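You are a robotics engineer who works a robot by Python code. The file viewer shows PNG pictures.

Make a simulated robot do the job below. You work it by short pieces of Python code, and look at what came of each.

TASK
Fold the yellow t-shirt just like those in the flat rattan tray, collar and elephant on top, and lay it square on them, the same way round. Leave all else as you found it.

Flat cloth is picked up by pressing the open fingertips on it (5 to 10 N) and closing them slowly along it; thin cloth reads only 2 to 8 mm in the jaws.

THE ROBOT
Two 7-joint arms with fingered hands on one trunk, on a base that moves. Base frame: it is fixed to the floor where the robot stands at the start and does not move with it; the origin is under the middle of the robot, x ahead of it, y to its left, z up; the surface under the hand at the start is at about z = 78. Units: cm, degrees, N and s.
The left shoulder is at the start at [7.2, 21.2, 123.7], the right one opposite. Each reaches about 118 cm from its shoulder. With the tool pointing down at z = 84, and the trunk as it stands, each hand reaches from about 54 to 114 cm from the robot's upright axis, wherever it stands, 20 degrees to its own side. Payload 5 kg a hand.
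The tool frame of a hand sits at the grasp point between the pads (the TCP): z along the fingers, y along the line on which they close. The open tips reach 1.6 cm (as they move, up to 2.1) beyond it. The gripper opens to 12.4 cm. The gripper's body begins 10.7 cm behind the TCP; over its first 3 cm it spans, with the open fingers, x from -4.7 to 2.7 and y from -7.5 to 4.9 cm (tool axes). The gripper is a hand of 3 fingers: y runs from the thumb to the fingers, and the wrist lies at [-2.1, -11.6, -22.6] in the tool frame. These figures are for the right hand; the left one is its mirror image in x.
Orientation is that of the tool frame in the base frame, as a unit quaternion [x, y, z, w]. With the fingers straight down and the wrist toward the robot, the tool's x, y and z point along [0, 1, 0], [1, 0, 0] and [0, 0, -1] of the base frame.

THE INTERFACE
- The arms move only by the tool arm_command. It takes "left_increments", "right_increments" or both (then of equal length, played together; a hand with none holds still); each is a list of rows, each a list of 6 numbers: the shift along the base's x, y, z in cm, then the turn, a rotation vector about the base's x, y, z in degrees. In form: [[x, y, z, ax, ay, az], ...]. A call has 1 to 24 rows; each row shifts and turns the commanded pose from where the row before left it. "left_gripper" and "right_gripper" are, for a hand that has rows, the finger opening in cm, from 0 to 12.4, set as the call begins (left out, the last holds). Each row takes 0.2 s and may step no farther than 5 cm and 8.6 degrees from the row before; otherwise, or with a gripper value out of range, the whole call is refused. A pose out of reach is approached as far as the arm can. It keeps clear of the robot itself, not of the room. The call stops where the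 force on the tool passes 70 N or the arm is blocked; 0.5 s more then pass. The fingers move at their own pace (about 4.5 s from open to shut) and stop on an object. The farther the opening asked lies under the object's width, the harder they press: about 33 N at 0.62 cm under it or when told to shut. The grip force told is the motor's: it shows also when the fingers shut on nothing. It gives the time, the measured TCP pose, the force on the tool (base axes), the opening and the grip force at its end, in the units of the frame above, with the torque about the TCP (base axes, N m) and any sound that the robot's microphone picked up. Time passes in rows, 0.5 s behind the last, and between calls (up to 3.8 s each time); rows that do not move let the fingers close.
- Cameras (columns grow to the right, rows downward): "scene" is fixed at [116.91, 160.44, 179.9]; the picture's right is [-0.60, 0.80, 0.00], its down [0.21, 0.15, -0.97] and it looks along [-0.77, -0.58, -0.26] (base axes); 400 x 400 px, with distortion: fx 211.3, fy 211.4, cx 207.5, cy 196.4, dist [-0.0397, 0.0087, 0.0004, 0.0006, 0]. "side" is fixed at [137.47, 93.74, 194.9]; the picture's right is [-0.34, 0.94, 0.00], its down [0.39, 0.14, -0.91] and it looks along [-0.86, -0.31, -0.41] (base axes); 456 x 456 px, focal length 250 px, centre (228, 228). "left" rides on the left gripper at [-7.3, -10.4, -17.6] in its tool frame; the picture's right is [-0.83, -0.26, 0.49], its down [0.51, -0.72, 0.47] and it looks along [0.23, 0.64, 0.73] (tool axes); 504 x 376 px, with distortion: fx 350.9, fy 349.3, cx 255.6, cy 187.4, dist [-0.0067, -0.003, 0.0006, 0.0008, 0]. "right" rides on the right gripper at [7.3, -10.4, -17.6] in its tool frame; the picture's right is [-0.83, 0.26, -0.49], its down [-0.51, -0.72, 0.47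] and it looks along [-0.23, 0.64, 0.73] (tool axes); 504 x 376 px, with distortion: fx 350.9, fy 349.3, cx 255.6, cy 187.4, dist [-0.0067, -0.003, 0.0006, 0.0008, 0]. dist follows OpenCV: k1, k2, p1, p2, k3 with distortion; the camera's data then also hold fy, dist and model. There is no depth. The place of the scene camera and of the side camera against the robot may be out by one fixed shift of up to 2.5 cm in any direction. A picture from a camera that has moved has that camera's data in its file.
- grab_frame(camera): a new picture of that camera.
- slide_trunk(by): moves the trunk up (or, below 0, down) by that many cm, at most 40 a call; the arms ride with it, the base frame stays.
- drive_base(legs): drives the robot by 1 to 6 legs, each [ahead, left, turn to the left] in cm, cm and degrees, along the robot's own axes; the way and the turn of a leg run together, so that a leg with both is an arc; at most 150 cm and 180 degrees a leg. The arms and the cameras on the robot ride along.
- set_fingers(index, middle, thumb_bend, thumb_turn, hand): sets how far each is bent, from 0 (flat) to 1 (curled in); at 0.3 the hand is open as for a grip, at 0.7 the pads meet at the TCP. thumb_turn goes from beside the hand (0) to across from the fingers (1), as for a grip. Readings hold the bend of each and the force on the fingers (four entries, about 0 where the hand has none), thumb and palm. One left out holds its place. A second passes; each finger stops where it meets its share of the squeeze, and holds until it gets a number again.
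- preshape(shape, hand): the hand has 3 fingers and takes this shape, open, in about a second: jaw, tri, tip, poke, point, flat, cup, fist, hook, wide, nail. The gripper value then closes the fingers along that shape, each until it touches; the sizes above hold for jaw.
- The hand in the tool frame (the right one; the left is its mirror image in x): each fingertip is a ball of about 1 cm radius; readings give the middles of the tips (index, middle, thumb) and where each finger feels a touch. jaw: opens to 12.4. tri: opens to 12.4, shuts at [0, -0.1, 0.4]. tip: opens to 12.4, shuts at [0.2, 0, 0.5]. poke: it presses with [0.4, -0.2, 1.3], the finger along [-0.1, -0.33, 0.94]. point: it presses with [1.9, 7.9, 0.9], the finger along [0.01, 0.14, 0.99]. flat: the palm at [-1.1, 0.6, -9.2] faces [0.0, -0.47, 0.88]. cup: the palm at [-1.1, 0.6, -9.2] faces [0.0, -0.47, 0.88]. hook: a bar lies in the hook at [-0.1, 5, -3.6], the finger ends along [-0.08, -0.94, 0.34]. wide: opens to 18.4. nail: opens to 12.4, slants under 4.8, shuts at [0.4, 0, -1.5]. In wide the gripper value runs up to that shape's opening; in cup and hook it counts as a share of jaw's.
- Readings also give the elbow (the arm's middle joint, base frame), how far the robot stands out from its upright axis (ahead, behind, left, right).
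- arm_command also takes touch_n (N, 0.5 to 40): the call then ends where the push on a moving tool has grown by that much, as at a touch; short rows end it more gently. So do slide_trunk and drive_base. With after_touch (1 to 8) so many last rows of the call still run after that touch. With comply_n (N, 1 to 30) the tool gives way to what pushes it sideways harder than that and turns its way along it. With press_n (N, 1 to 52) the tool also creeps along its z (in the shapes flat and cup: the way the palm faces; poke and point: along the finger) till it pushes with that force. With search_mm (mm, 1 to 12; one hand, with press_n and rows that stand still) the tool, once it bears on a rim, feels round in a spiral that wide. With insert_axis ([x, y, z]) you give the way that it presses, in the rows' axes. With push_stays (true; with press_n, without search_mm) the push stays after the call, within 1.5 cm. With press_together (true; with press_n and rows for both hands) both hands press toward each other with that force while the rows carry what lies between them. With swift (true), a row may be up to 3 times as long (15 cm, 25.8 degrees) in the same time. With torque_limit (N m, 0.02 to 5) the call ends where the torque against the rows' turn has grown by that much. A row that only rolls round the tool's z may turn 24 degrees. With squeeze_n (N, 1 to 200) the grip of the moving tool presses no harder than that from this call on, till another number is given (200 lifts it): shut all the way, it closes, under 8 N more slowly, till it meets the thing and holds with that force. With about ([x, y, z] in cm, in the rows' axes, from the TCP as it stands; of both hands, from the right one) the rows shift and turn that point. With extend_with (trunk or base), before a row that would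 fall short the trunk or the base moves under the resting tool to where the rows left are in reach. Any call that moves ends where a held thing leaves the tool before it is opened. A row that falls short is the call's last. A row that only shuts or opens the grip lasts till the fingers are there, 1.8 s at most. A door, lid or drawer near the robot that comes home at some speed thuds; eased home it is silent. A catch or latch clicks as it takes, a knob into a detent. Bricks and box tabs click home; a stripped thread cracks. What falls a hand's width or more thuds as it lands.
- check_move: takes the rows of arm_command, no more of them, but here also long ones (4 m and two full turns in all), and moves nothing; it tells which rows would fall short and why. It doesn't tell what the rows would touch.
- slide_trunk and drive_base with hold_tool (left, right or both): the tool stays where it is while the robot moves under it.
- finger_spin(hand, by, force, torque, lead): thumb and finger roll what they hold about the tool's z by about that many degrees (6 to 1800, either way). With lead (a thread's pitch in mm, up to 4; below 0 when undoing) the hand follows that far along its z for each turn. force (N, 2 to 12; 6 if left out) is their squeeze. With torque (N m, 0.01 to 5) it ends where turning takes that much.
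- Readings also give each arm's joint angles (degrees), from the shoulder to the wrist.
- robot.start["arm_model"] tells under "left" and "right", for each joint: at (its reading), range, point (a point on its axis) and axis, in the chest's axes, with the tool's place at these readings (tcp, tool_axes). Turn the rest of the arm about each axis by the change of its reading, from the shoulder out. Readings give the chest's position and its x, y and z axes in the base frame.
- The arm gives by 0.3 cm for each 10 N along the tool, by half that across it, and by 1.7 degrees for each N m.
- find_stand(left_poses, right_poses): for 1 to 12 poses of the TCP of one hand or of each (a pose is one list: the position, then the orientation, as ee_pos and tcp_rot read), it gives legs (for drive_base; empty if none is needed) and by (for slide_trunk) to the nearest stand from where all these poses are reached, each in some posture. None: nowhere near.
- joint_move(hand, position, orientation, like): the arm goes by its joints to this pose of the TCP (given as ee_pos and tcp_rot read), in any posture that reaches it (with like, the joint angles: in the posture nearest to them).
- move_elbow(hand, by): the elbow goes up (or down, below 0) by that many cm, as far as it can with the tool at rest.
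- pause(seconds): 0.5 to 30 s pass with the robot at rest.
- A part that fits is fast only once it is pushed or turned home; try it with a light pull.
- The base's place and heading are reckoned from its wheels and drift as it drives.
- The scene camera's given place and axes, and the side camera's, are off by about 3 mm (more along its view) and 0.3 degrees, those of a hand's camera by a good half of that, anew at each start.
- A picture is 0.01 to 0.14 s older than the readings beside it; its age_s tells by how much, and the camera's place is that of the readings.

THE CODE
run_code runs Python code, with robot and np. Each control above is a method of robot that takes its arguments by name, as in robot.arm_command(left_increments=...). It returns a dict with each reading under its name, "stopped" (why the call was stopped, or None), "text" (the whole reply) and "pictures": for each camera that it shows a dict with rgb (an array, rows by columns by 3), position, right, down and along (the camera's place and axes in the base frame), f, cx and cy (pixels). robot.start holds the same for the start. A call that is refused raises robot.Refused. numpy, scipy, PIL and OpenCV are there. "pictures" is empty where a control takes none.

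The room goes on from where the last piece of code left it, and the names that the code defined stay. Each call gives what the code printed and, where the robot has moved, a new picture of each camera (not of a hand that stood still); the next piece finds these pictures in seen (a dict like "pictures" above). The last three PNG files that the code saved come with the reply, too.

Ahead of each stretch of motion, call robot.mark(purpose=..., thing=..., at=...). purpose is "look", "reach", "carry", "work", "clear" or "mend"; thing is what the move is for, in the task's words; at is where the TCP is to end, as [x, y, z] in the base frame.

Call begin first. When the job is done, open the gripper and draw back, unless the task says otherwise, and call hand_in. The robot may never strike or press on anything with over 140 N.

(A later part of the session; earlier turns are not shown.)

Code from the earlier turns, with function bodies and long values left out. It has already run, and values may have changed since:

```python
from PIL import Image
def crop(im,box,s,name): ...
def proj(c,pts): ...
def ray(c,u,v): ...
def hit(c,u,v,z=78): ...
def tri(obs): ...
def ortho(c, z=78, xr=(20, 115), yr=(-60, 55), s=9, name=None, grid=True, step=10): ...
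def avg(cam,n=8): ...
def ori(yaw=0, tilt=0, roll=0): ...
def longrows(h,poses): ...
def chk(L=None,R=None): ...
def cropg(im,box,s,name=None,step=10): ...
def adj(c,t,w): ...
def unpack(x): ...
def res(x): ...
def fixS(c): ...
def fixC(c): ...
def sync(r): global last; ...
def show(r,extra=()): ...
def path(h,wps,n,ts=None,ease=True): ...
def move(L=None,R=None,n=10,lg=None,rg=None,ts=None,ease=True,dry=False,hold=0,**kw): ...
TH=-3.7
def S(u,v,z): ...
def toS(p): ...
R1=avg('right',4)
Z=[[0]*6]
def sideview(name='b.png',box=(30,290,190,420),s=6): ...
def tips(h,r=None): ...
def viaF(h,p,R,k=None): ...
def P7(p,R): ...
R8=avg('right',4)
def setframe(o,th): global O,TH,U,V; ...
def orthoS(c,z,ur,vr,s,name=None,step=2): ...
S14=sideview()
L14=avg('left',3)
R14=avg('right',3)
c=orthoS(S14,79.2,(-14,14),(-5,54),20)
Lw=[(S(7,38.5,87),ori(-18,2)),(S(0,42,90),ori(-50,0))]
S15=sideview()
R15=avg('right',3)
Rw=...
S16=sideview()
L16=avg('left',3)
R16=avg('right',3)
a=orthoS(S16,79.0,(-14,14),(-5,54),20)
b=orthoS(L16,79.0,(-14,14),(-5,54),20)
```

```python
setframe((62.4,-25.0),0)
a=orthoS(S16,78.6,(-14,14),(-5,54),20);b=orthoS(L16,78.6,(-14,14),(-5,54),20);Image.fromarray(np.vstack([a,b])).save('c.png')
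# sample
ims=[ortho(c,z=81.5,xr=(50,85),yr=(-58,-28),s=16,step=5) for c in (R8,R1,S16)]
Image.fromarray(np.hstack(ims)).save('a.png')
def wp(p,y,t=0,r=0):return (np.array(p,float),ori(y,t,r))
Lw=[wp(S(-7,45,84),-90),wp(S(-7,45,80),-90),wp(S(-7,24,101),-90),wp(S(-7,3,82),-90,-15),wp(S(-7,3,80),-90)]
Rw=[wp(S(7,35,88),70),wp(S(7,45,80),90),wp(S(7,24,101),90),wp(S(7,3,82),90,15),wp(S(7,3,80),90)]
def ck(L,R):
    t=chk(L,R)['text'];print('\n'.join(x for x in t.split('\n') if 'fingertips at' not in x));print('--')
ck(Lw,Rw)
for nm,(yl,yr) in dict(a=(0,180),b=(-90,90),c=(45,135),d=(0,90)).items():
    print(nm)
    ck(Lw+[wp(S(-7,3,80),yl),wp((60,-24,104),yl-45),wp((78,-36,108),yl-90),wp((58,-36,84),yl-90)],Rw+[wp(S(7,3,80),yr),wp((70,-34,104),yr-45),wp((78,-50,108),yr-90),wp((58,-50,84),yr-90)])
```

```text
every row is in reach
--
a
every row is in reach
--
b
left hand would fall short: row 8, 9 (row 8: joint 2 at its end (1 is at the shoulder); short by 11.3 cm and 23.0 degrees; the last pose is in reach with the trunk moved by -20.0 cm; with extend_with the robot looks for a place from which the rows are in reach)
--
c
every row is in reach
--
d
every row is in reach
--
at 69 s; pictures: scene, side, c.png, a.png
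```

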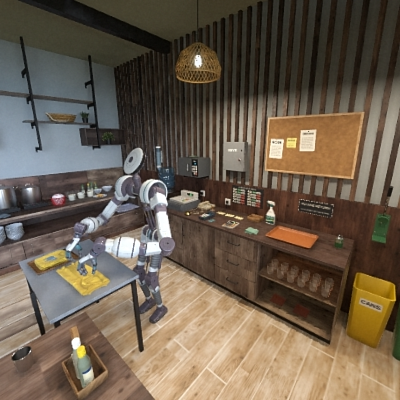

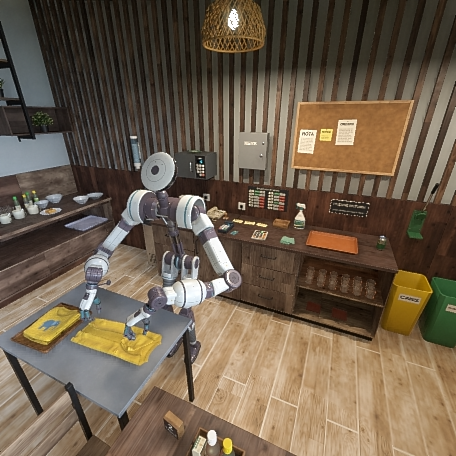

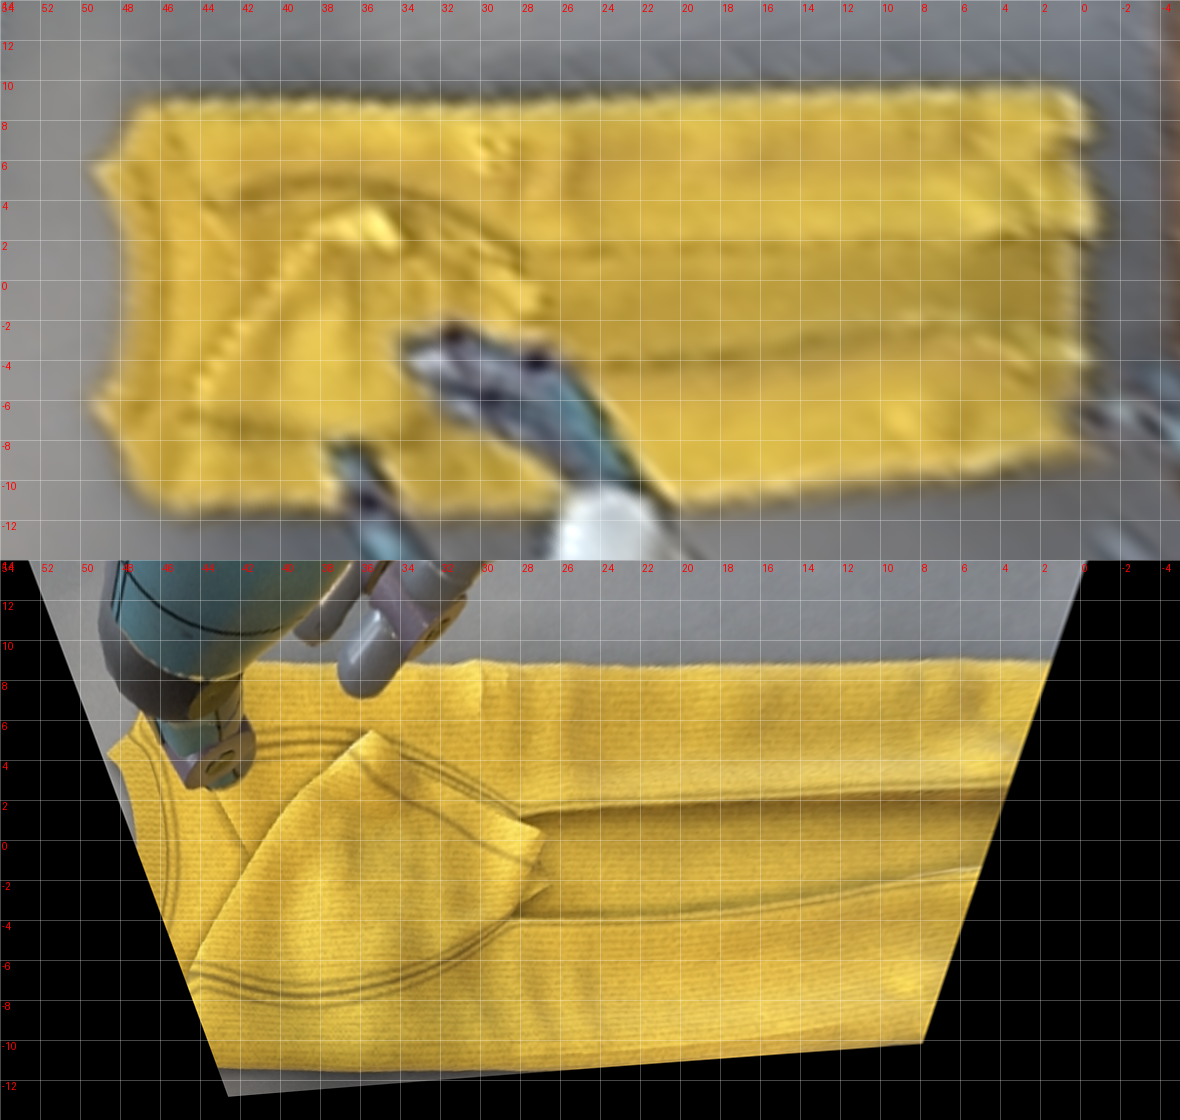

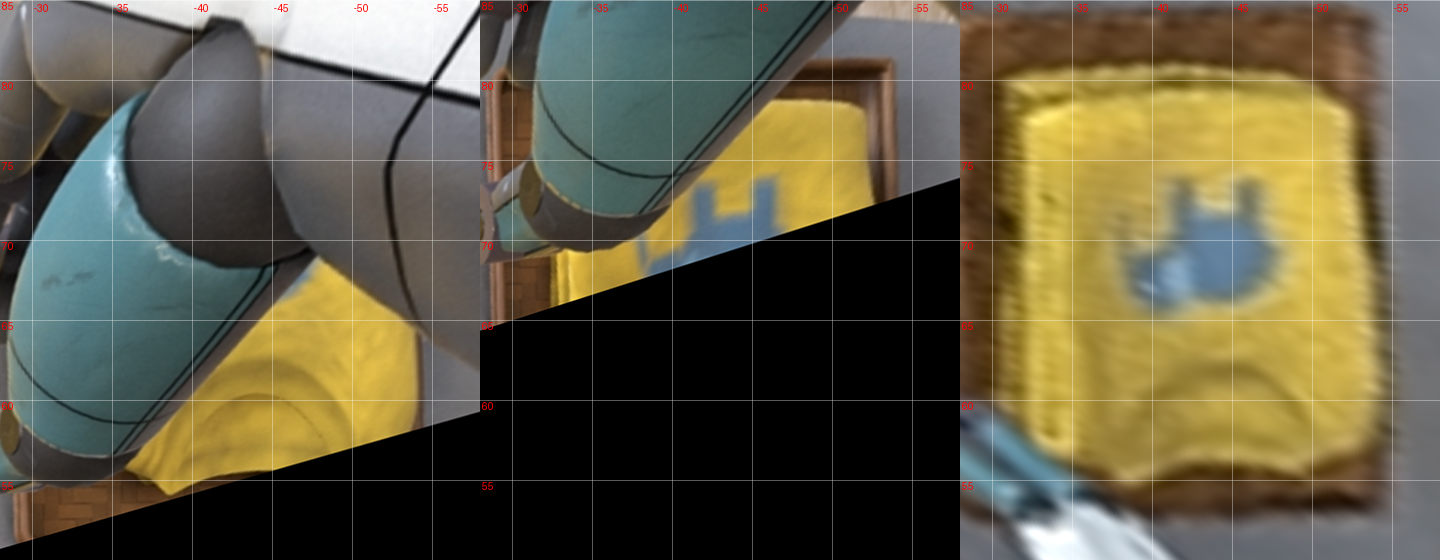

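```python
robot.mark(purpose='reach',thing='yellow t-shirt (both shoulders)',at=list(S(6.1,43.3,80)))
Lw=[wp(S(-6,43,88),-75),wp(S(-8.2,43.3,85.5),-90),wp(S(-8.2,43.3,83),-90)]
Rw=[wp(S(3,22,89),48,-3),wp(S(6.1,41,86),86),wp(S(6.1,43.3,83),90)]
move(L=Lw,R=Rw,n=17,ts=[.5,.85,1],dry=True)
r=move(L=Lw,R=Rw,n=17,ts=[.5,.85,1],lg=4.3,rg=4.3);show(r,('elbow','joint angles'))
S17=sideview();L17=avg('left',3);R17=avg('right',3)
a=orthoS(L17,78.5,(-16,14),(28,56),20);b=orthoS(R17,78.5,(-16,14),(28,56),20);Image.fromarray(np.hstack([a,b])).save('a.png')
print([toS(p) for p in tips('left')],[toS(p) for p in tips('right')])
```

```text
left_increments max step 0.89 3.8
right_increments max step 4.91 8.24
every row is in reach
t 72.4 stopped None
left [54.22, 18.29, 83.07] yaw,tilt,roll [-90.    0.1  -0.1] F [0.4, -0.1, 0.2] gap 4.35 grip 0.0 ff [0.1, 0.1, 0.1, 0.0, 0.1, 0.1]
right [68.55, 18.36, 83.0] yaw,tilt,roll [90.3 -0.  -0.1] F [0.1, 0.0, -0.5] gap 4.14 grip 0.0 ff [0.1, 0.1, 0.1, 0.1, 0.0, 0.0]
t 72.4 stopped None
left [54.22, 18.29, 83.07] yaw,tilt,roll [-90.    0.1  -0.1] F [0.4, -0.1, 0.2] gap 4.35 grip 0.0 ff [0.1, 0.1, 0.1, 0.0, 0.1, 0.1] ('elbow', [19.2, 53.99, 105.19]) ('joint angles', [36.4, 46.0, -38.9, 103.7, 81.1, -72.0, -57.5])
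right [68.55, 18.36, 83.0] yaw,tilt,roll [90.3 -0.  -0.1] F [0.1, 0.0, -0.5] gap 4.14 grip 0.0 ff [0.1, 0.1, 0.1, 0.1, 0.0, 0.0] ('elbow', [38.5, -23.6, 104.39]) ('joint angles', [58.6, 6.5, -54.9, 69.2, 66.4, -68.7, -47.9])
[array([-9.1 , 40.22, 82.61]), array([-6.48, 40.18, 82.57]), array([-8.22, 46.47, 82.74])] [array([ 5.25, 46.33, 82.56]), array([ 7.81, 46.47, 82.42]), array([ 6.29, 40.19, 82.6 ])]
at 72 s; pictures: scene, right, left, side, b.png, a.png
```

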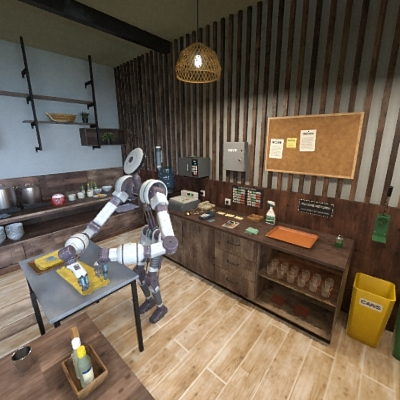

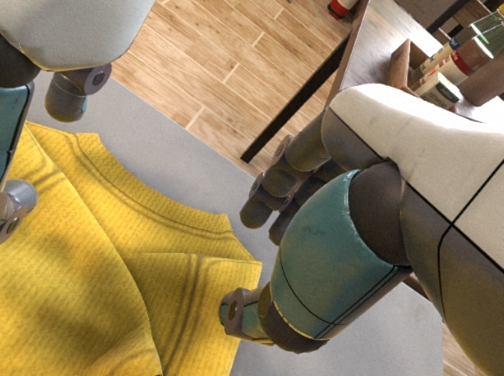

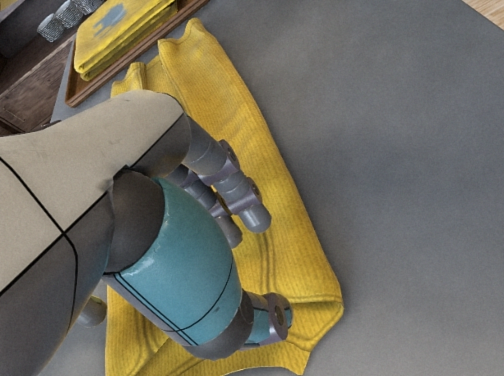

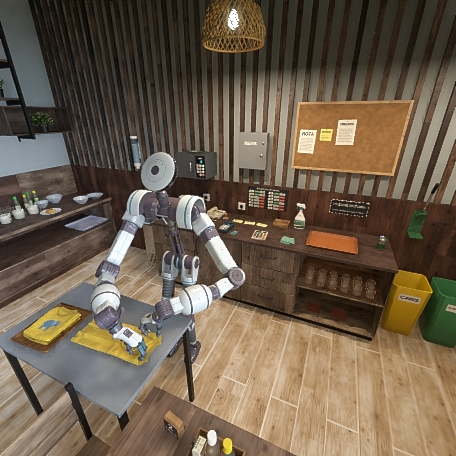

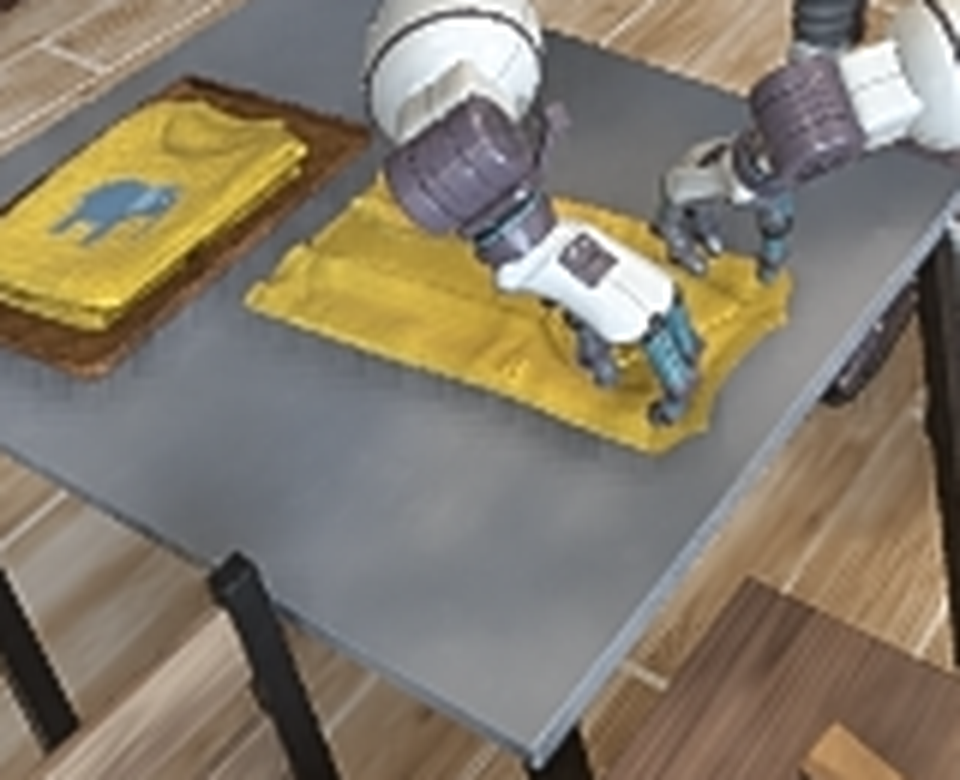

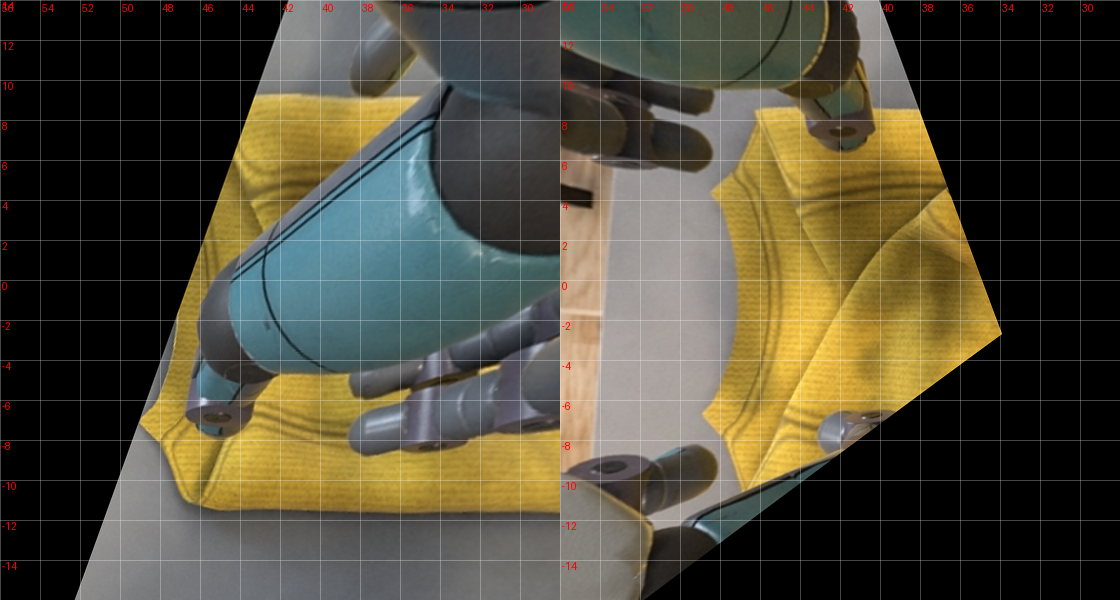

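```python
r=move(L=[wp(S(-8.4,42.8,80.7),-90,1)],R=[wp(S(5.8,42.8,80.4),90,1)],n=4)
r=robot.arm_command(left_increments=Z*6,right_increments=Z*6,press_n=7);sync(r);show(r,('fingertips','torque'))
r=robot.arm_command(left_increments=Z*10,right_increments=Z*10,press_n=7,left_gripper=0,right_gripper=0,squeeze_n=17);sync(r);show(r,('fingertips',))
S18=sideview();orthoS(S18,78.6,(-14,14),(-5,56),20,'a.png')
```

```text
t 73.8 stopped None
left [53.98, 17.79, 80.65] yaw,tilt,roll [-90.1   0.9  -0.2] F [0.2, -0.4, 0.4] gap 4.35 grip 0.0 ff [0.1, 0.0, 0.0, 0.0, 0.1, 0.1]
right [68.11, 17.75, 80.41] yaw,tilt,roll [89.9  1.   0. ] F [-0.1, -0.2, -0.3] gap 4.14 grip 0.1 ff [0.1, 0.1, 0.0, 0.0, 0.0, 0.0]
t 75.5 stopped None
left [53.94, 17.74, 79.87] yaw,tilt,roll [-90.    0.9  -0.1] F [0.7, 0.8, 10.3] gap 4.1 grip 0.1 ff [0.1, 0.0, 0.0, 0.0, 0.1, 0.0] ('fingertips', [[-0.78, 3.02, 0.51], [1.62, 3.09, 0.38], [0.14, -3.21, 0.41]]) ('torque', [0.06, 0.0, 0.02])
right [68.13, 17.8, 79.57] yaw,tilt,roll [90.   0.6 -0.1] F [1.2, -0.6, 7.0] gap 4.37 grip 0.1 ff [0.0, 0.0, 0.0, 0.0, 0.0, 0.0] ('fingertips', [[0.88, 2.98, 0.44], [-1.68, 3.1, 0.58], [-0.2, -3.18, 0.24]]) ('torque', [-0.2, 0.02, 0.05])
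t 79.7 stopped None
left [54.01, 17.76, 79.94] yaw,tilt,roll [-89.9   1.   -0. ] F [2.1, -0.7, 7.1] gap 0.0 grip 16.9 ff [0.1, 0.0, 0.0, 0.0, 0.1, 0.0] ('fingertips', [[-0.98, 0.69, 0.6], [1.63, 0.77, 0.38], [-0.02, -1.4, 0.53]])
right [68.06, 17.82, 79.66] yaw,tilt,roll [90.   0.9 -0.1] F [-1.1, -0.4, 6.8] gap 0.0 grip 17.0 ff [0.0, 0.0, 0.0, 0.0, 0.1, 0.0] ('fingertips', [[0.75, 0.31, 0.51], [-1.68, 0.25, 0.49], [0.0, -1.58, 0.4]])
at 80 s; pictures: scene, right, left, side, b.png, a.png
```

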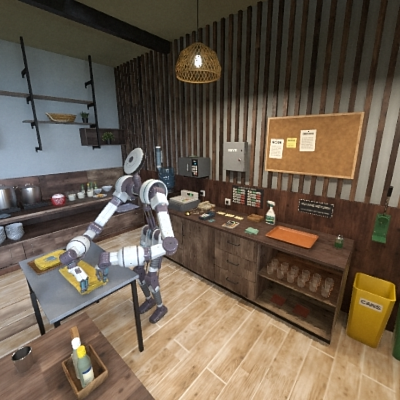

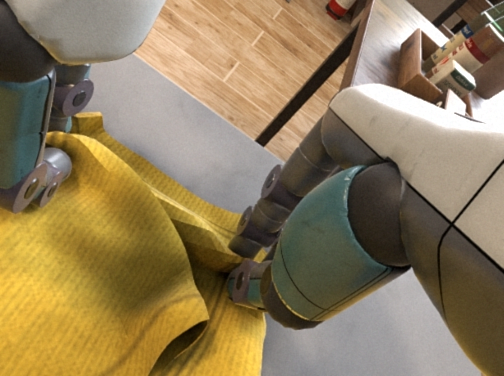

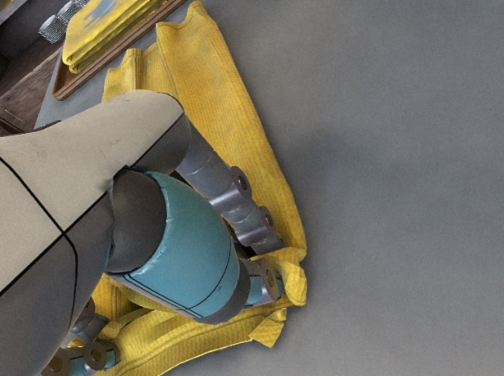

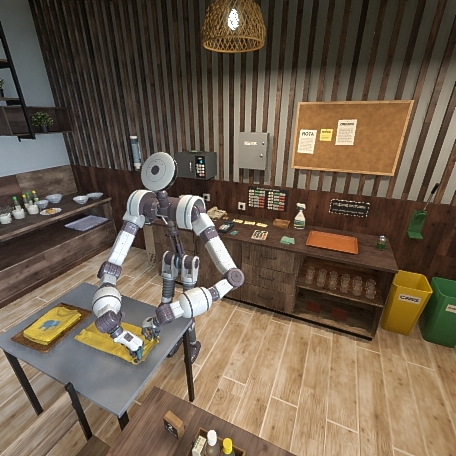

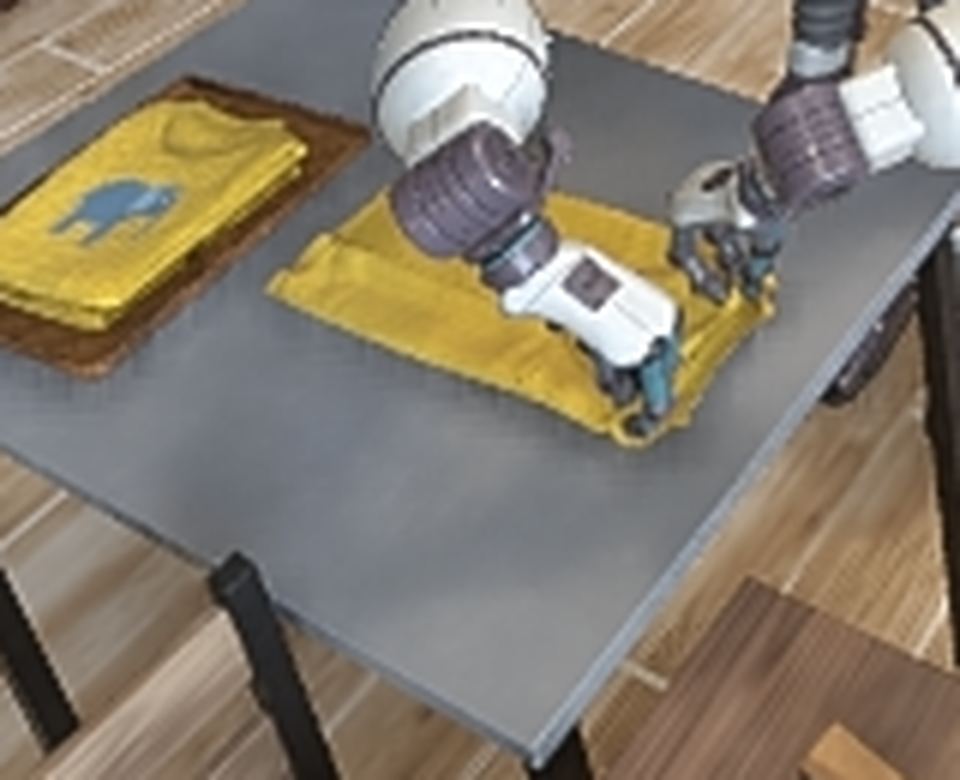

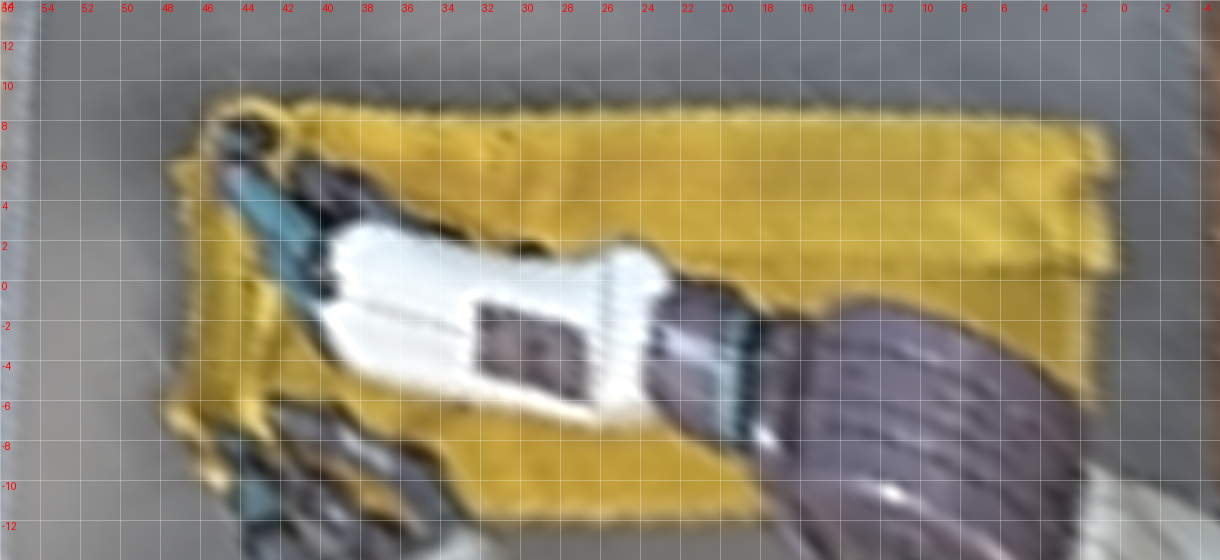

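```python
robot.mark(purpose='work',thing='yellow t-shirt: fold the collar half over the hem',at=list(S(5,7.8,82.3)))
def arc(u,yaw,pts,sg):return [wp(S(u+du,v,z),yaw,sg*t) for du,v,z,t in pts]
pts=[(0,40.8,85.5,0),(-.1,35,92,3),(-.3,26.5,95,8)]
r=move(L=arc(-8.4,-90,pts,-1),R=arc(5.7,90,pts,1),n=12)
S19=sideview(box=(30,270,190,400));orthoS(S19,78.3,(-16,14),(-5,56),20,'a.png');C19=fixC(avg('scene',4));crop(C19['rgb'],(30,225,130,305),10,'c.png')
```

```text
t 82.8 stopped None
left [53.65, 1.6, 94.68] yaw,tilt,roll [-90.1  -8.3  -0.1] F [0.7, 0.0, -0.1] gap 0.0 grip 17.0 ff [0.1, 0.1, 0.0, 0.0, 0.0, 0.0]
right [67.83, 1.51, 94.59] yaw,tilt,roll [89.9  8.3  0. ] F [-0.5, 0.4, -0.1] gap 0.0 grip 16.1 ff [0.0, 0.0, 0.0, 0.1, 0.1, 0.0]
at 83 s; pictures: scene, right, left, side, b.png, a.png, c.png
```

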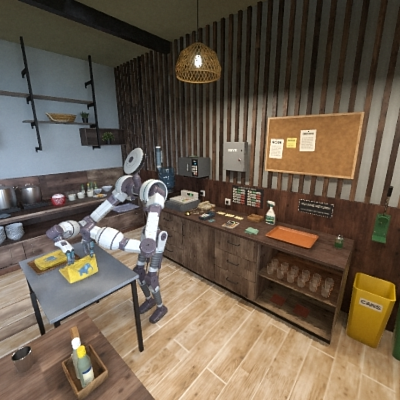

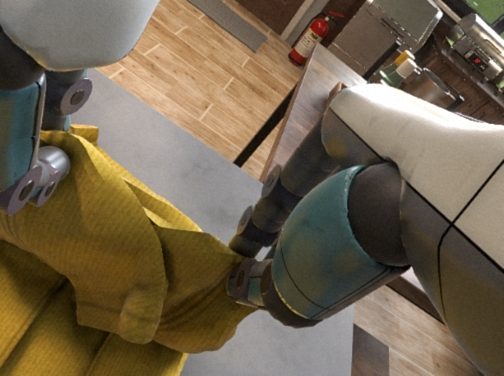

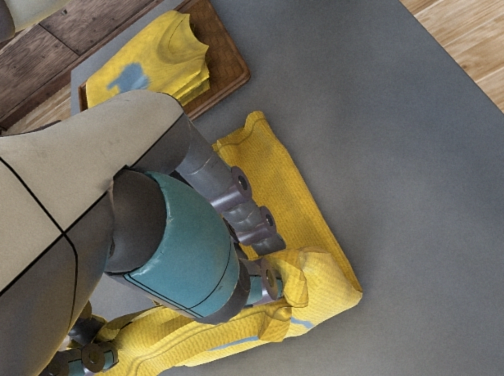

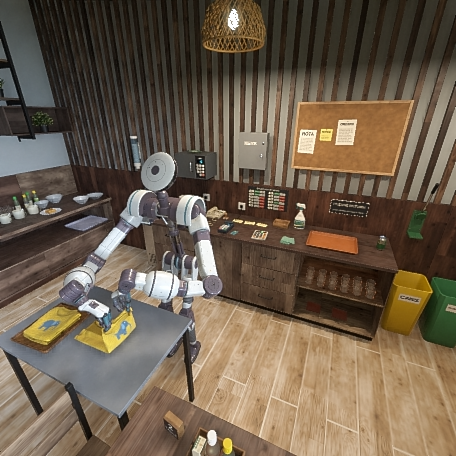

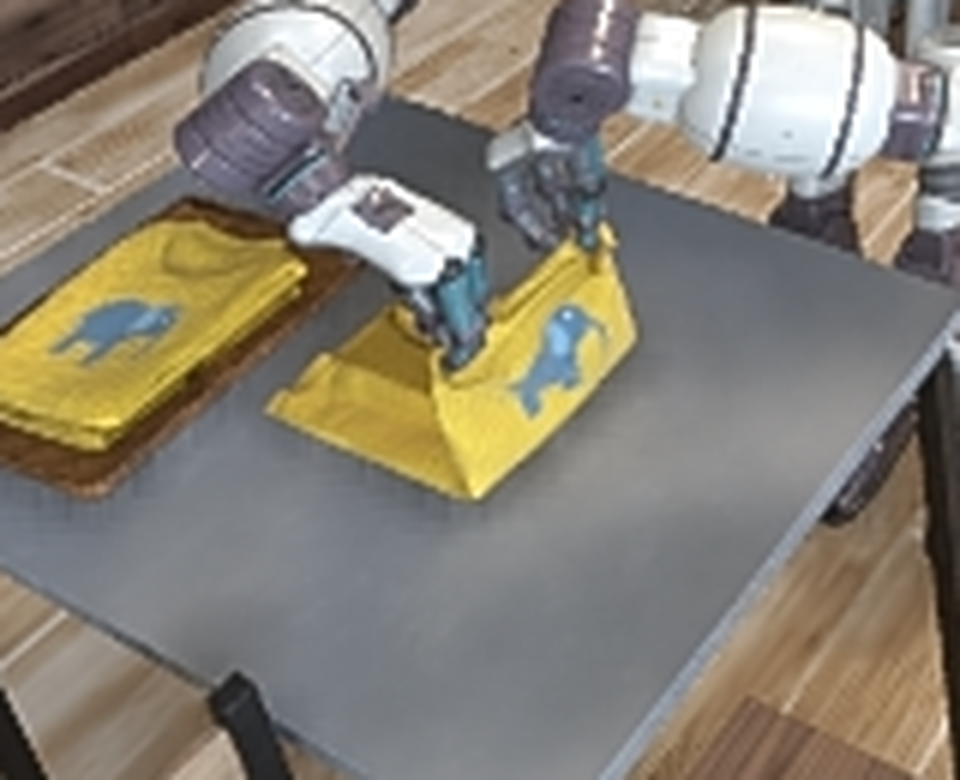

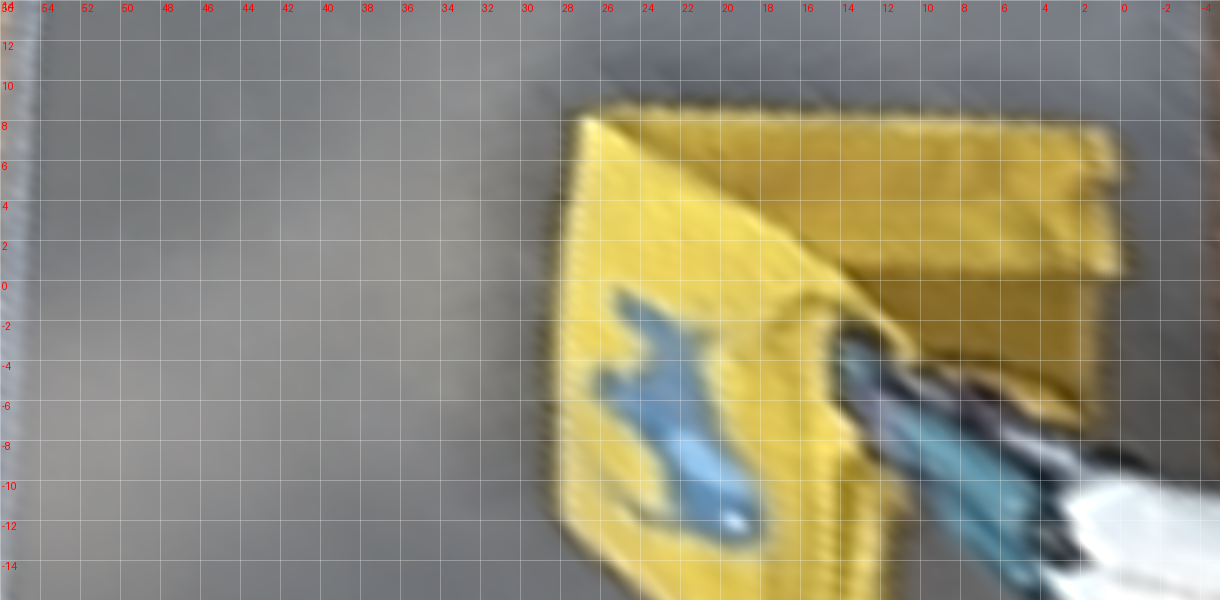

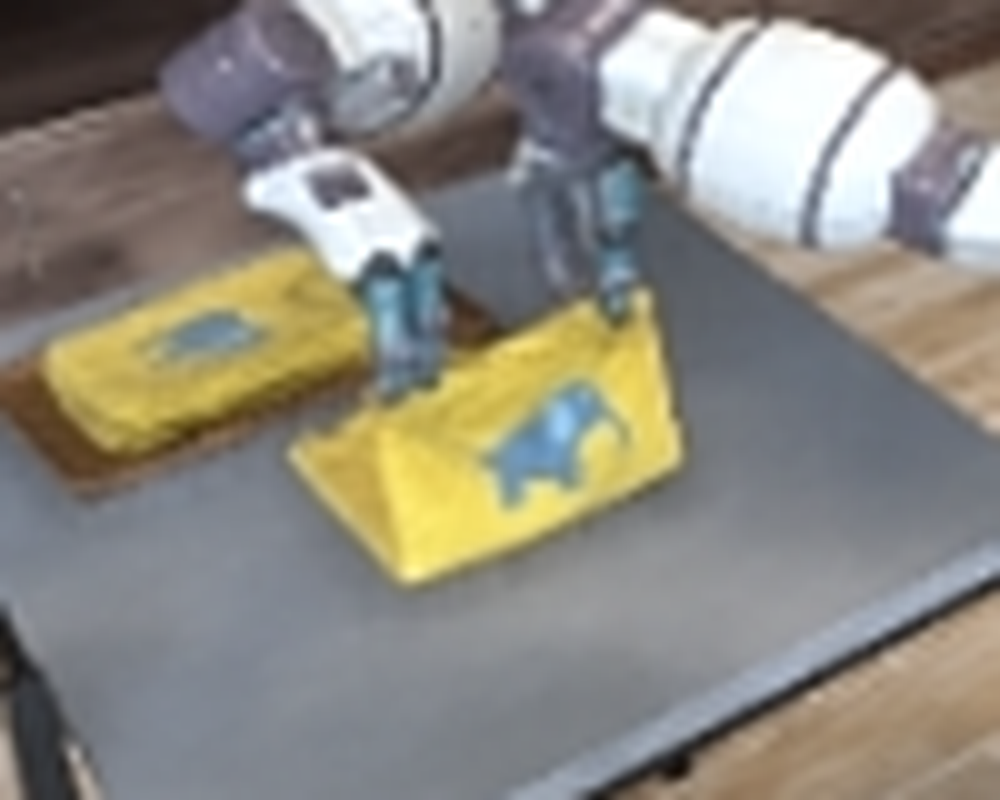

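```python
L19=avg('left',5);R19=avg('right',3)
orthoS(L19,78.4,(-18,6),(-6,34),24,'a.png');ortho(L19,z=81.5,xr=(48,82),yr=(-58,-26),s=24,step=2,name='b.png');cropg(L19['rgb'],(70,0,270,130),6,'c.png')
```

```text
at 83 s; pictures: a.png, b.png, c.png
```

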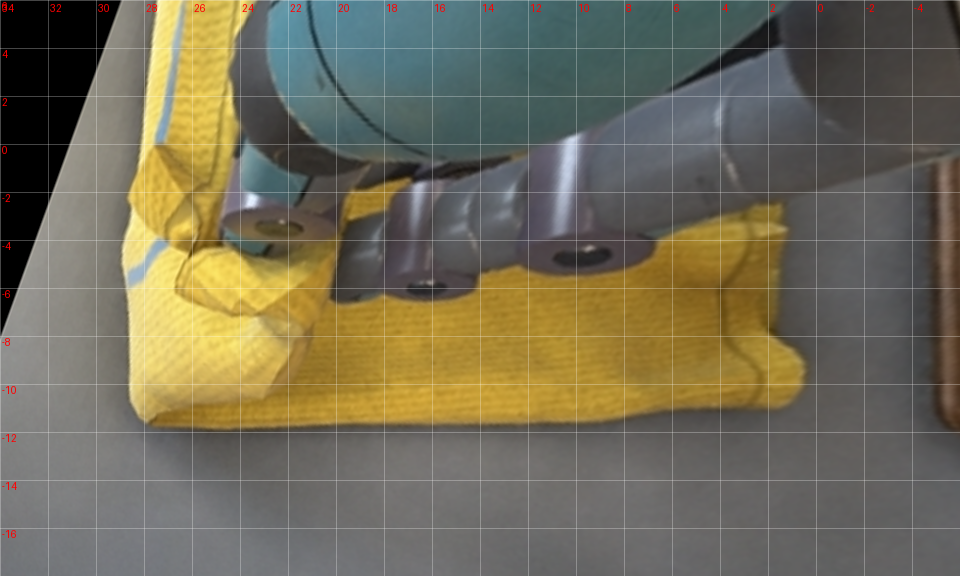

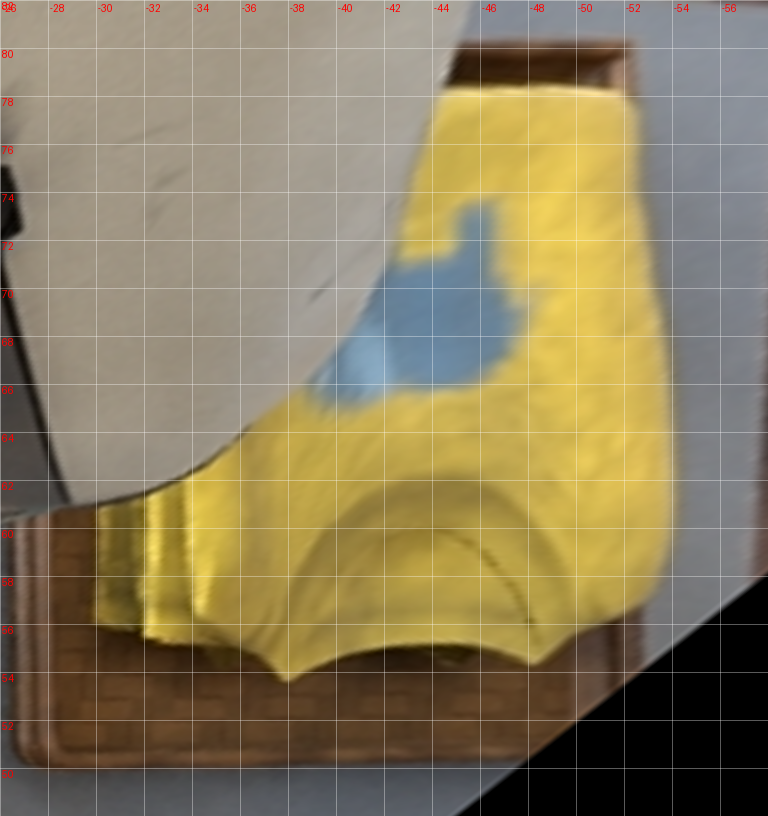

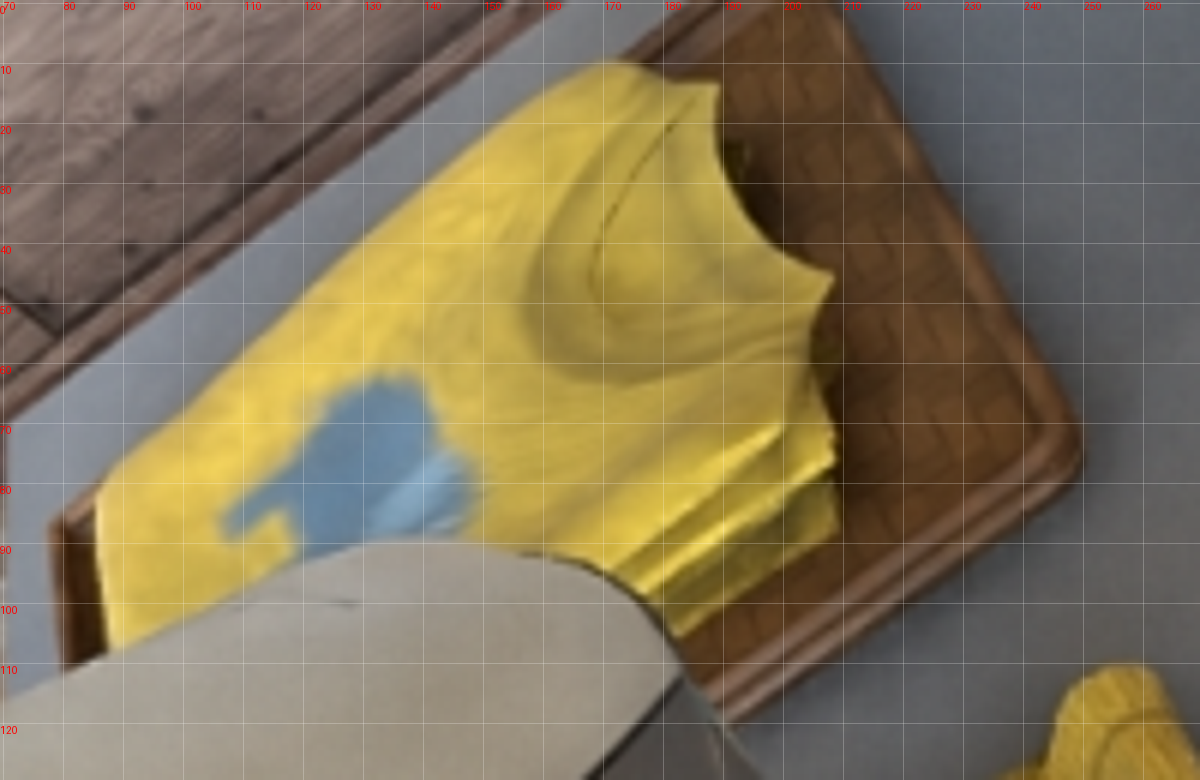

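```python
pts=[(0,18.5,92.8,12),(0,11.5,87.5,12),(0,7.9,82.6,6)]
r=move(L=arc(-8.8,-90,pts,-1),R=arc(5.5,90,pts,1),n=11);print(r['left_elbow'],r['right_elbow'])
S20=sideview(box=(20,280,160,390),s=7);L20=avg('left',3);R20=avg('right',3)
a=orthoS(S20,80,(-16,14),(-6,32),20);b=orthoS(R20,80,(-16,14),(-6,32),20);c=orthoS(L20,80,(-16,14),(-6,32),20);Image.fromarray(np.hstack([a,b,c])).save('a.png')
```

```text
t 85.6 stopped None
left [53.64, -17.17, 82.67] yaw,tilt,roll [-90.  -6.   0.] F [0.7, 0.1, 0.4] gap 0.0 grip 16.9 ff [0.0, 0.0, 0.0, 0.1, 0.1, 0.0]
right [67.93, -17.12, 82.65] yaw,tilt,roll [90.   5.8  0.2] F [-1.1, 0.6, -0.3] gap 0.0 grip 17.4 ff [0.0, 0.1, 0.0, 0.0, 0.1, 0.0]
[32.59, 29.21, 99.49] [28.5, -46.1, 104.2]
at 86 s; pictures: scene, right, left, side, b.png
```

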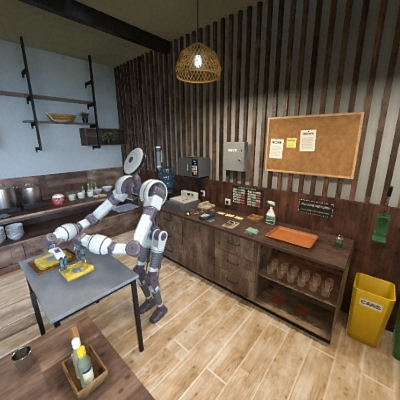

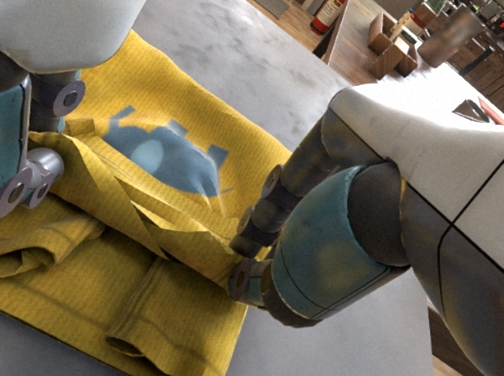

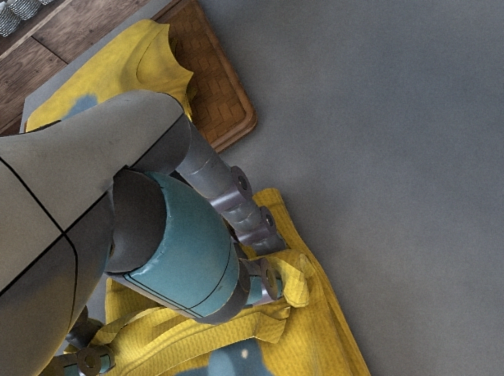

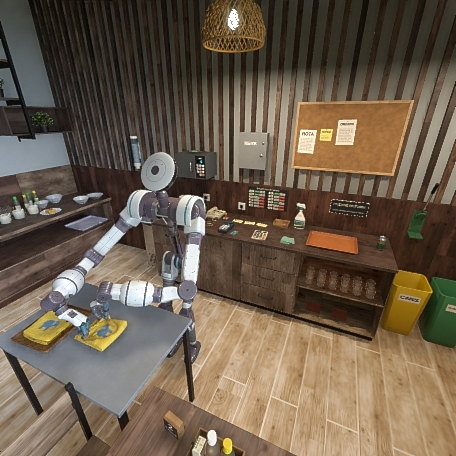

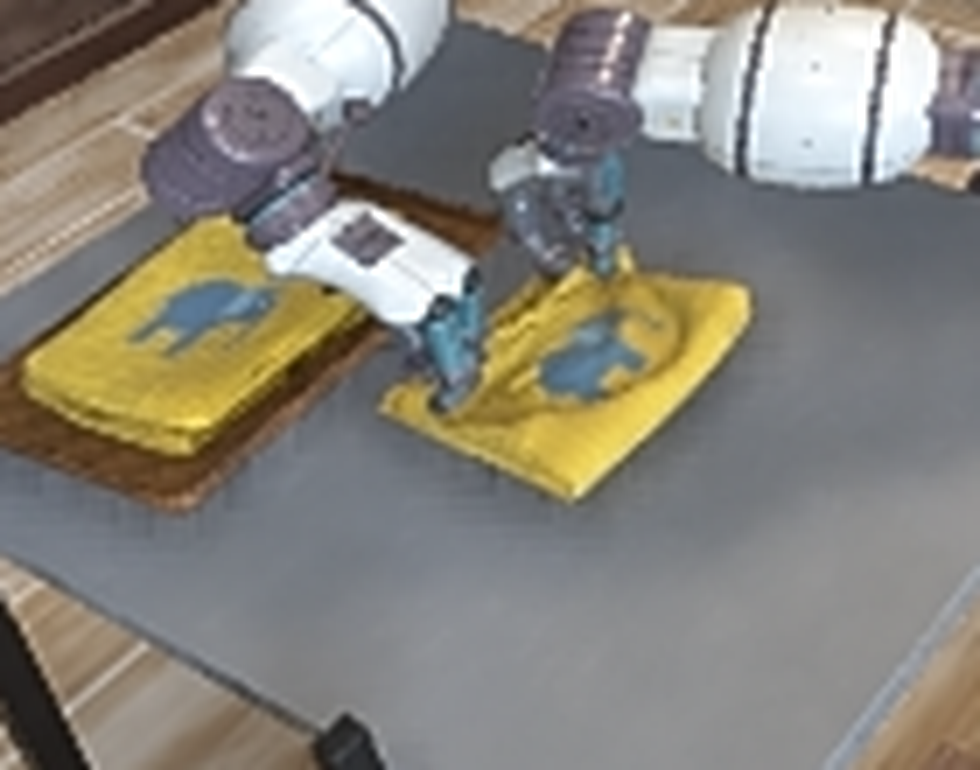

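```python
orthoS(S20,79,(-16,14),(-6,32),24,'a.png');orthoS(R20,80,(-16,14),(-6,32),24,'b.png');crop(R20['rgb'],(0,20,320,376),3,'c.png')
C20=fixC(avg('scene',4))
for uv in [(131,31),(291,154)]:print([toS(hit(R20,*uv,z)) for z in (79,80,81)])
print(tri([(R20,131,31),(S20,20+748/7,280+290/7)]))
```

```text
[array([-11.52,  27.23,  79.  ]), array([-11.02,  25.68,  80.  ]), array([-10.53,  24.12,  81.  ])]
[array([ 7.91, 24.58, 79.  ]), array([ 7.44, 23.16, 80.  ]), array([ 6.97, 21.74, 81.  ])]
(array([51.99, -1.64, 81.58]), [array([-0.9, -1.7]), array([-0.1,  0.2])])
at 86 s; pictures: a.png, b.png, c.png
```

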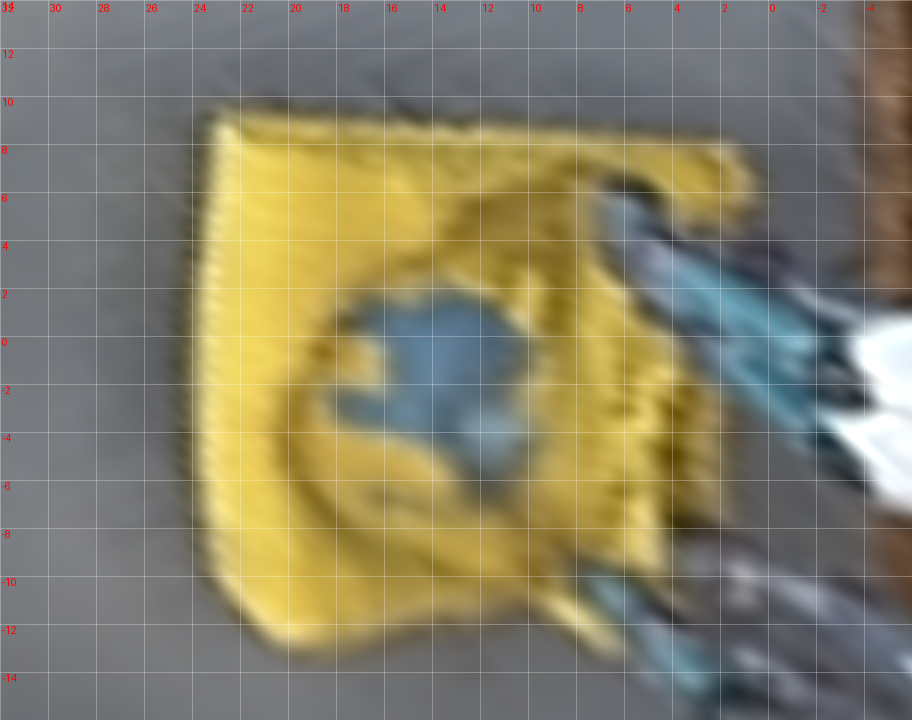

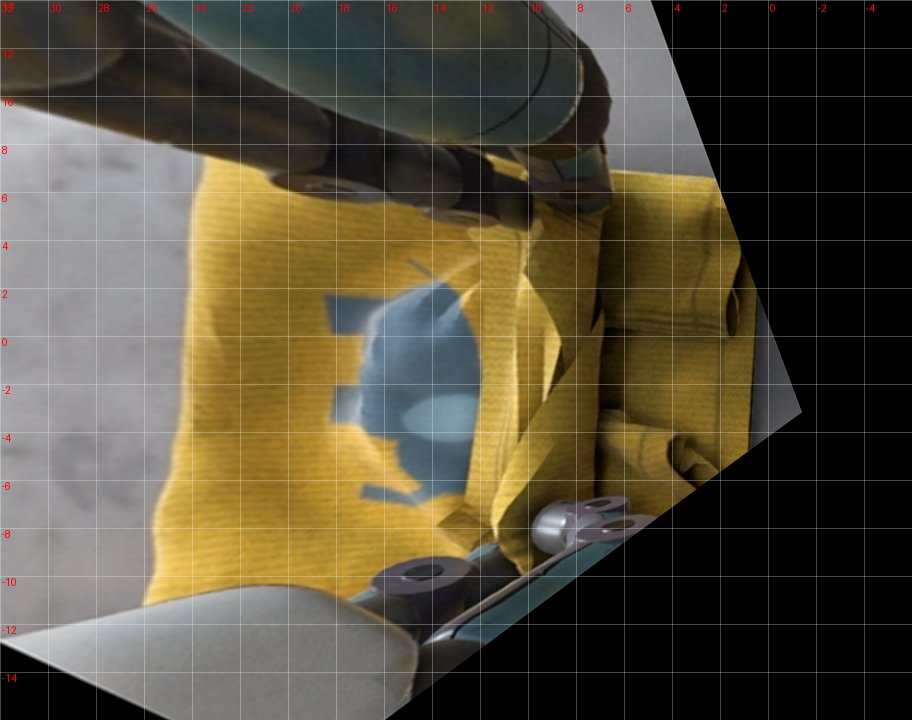

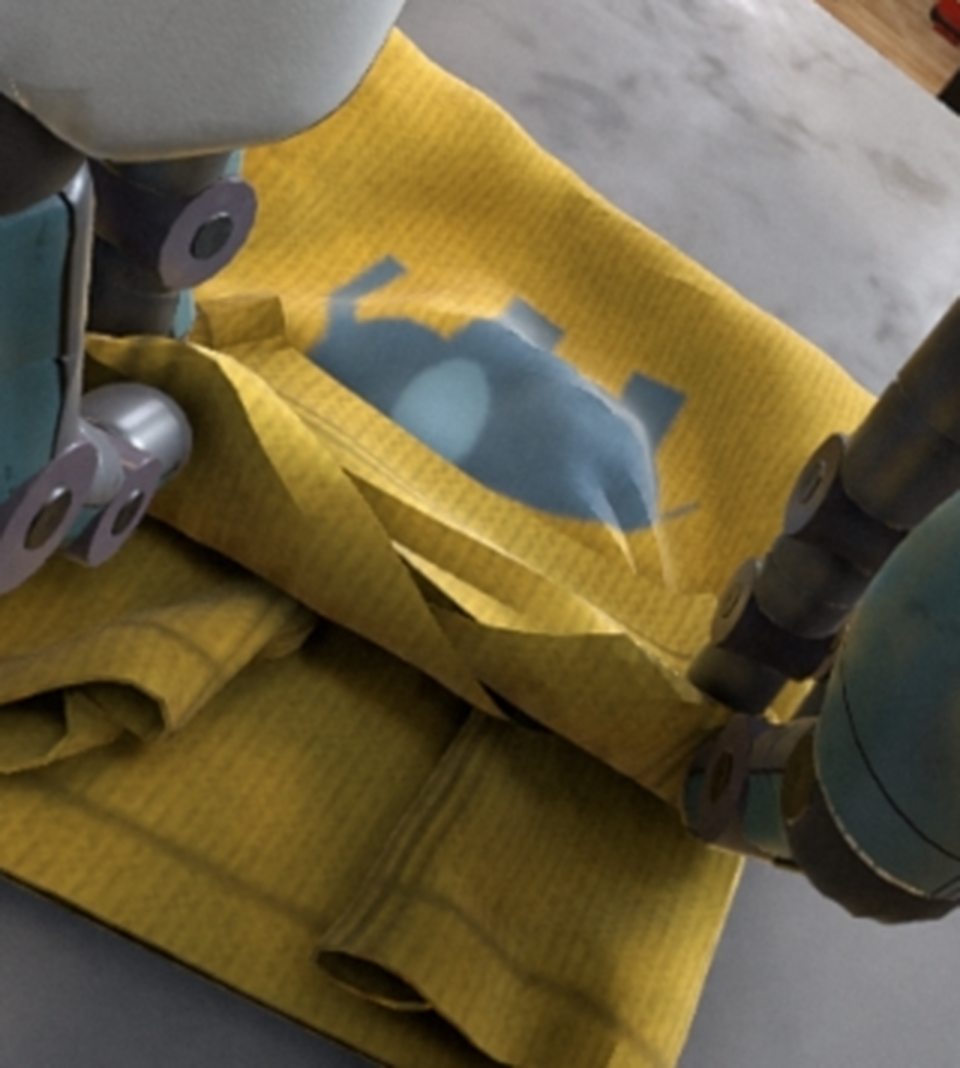

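```python
robot.mark(purpose='work',thing='yellow t-shirt: let go of the shoulders and smooth the collar end flat',at=list(S(5.5,0,82)))
r=move(L=[wp(S(-8.8,5.9,82.4),-90,8)],R=[wp(S(5.5,5.7,82.4),90,-8)],n=7,lg=3.0,rg=3.0,ease=False)
print([toS(p) for p in tips('left')],[toS(p) for p in tips('right')])
S21=sideview(box=(50,300,140,370),s=11);L21=avg('left',3);R21=avg('right',3)
orthoS(R21,81,(-16,14),(-6,32),24,'a.png');orthoS(L21,81,(-16,14),(-6,32),24,'c.png')
```

```text
t 87.6 stopped None
left [53.61, -19.1, 82.35] yaw,tilt,roll [-90.1   7.8   0.2] F [0.0, 0.2, 0.2] gap 3.17 grip 0.1 ff [0.0, 0.0, 0.0, 0.2, 0.0, 0.1]
right [67.92, -19.35, 82.37] yaw,tilt,roll [90.1 -8.  -0.1] F [-0.1, 0.2, -0.5] gap 3.07 grip 0.1 ff [0.0, 0.0, 0.0, 0.0, 0.0, 0.0]
[array([-9.55,  3.35, 82.22]), array([-7.18,  3.39, 82.23]), array([-8.81,  8.45, 81.71])] [array([ 4.73,  8.06, 81.58]), array([ 7.03,  8.06, 81.52]), array([ 5.48,  3.01, 82.53])]
at 88 s; pictures: scene, right, left, side, b.png, a.png, c.png
```

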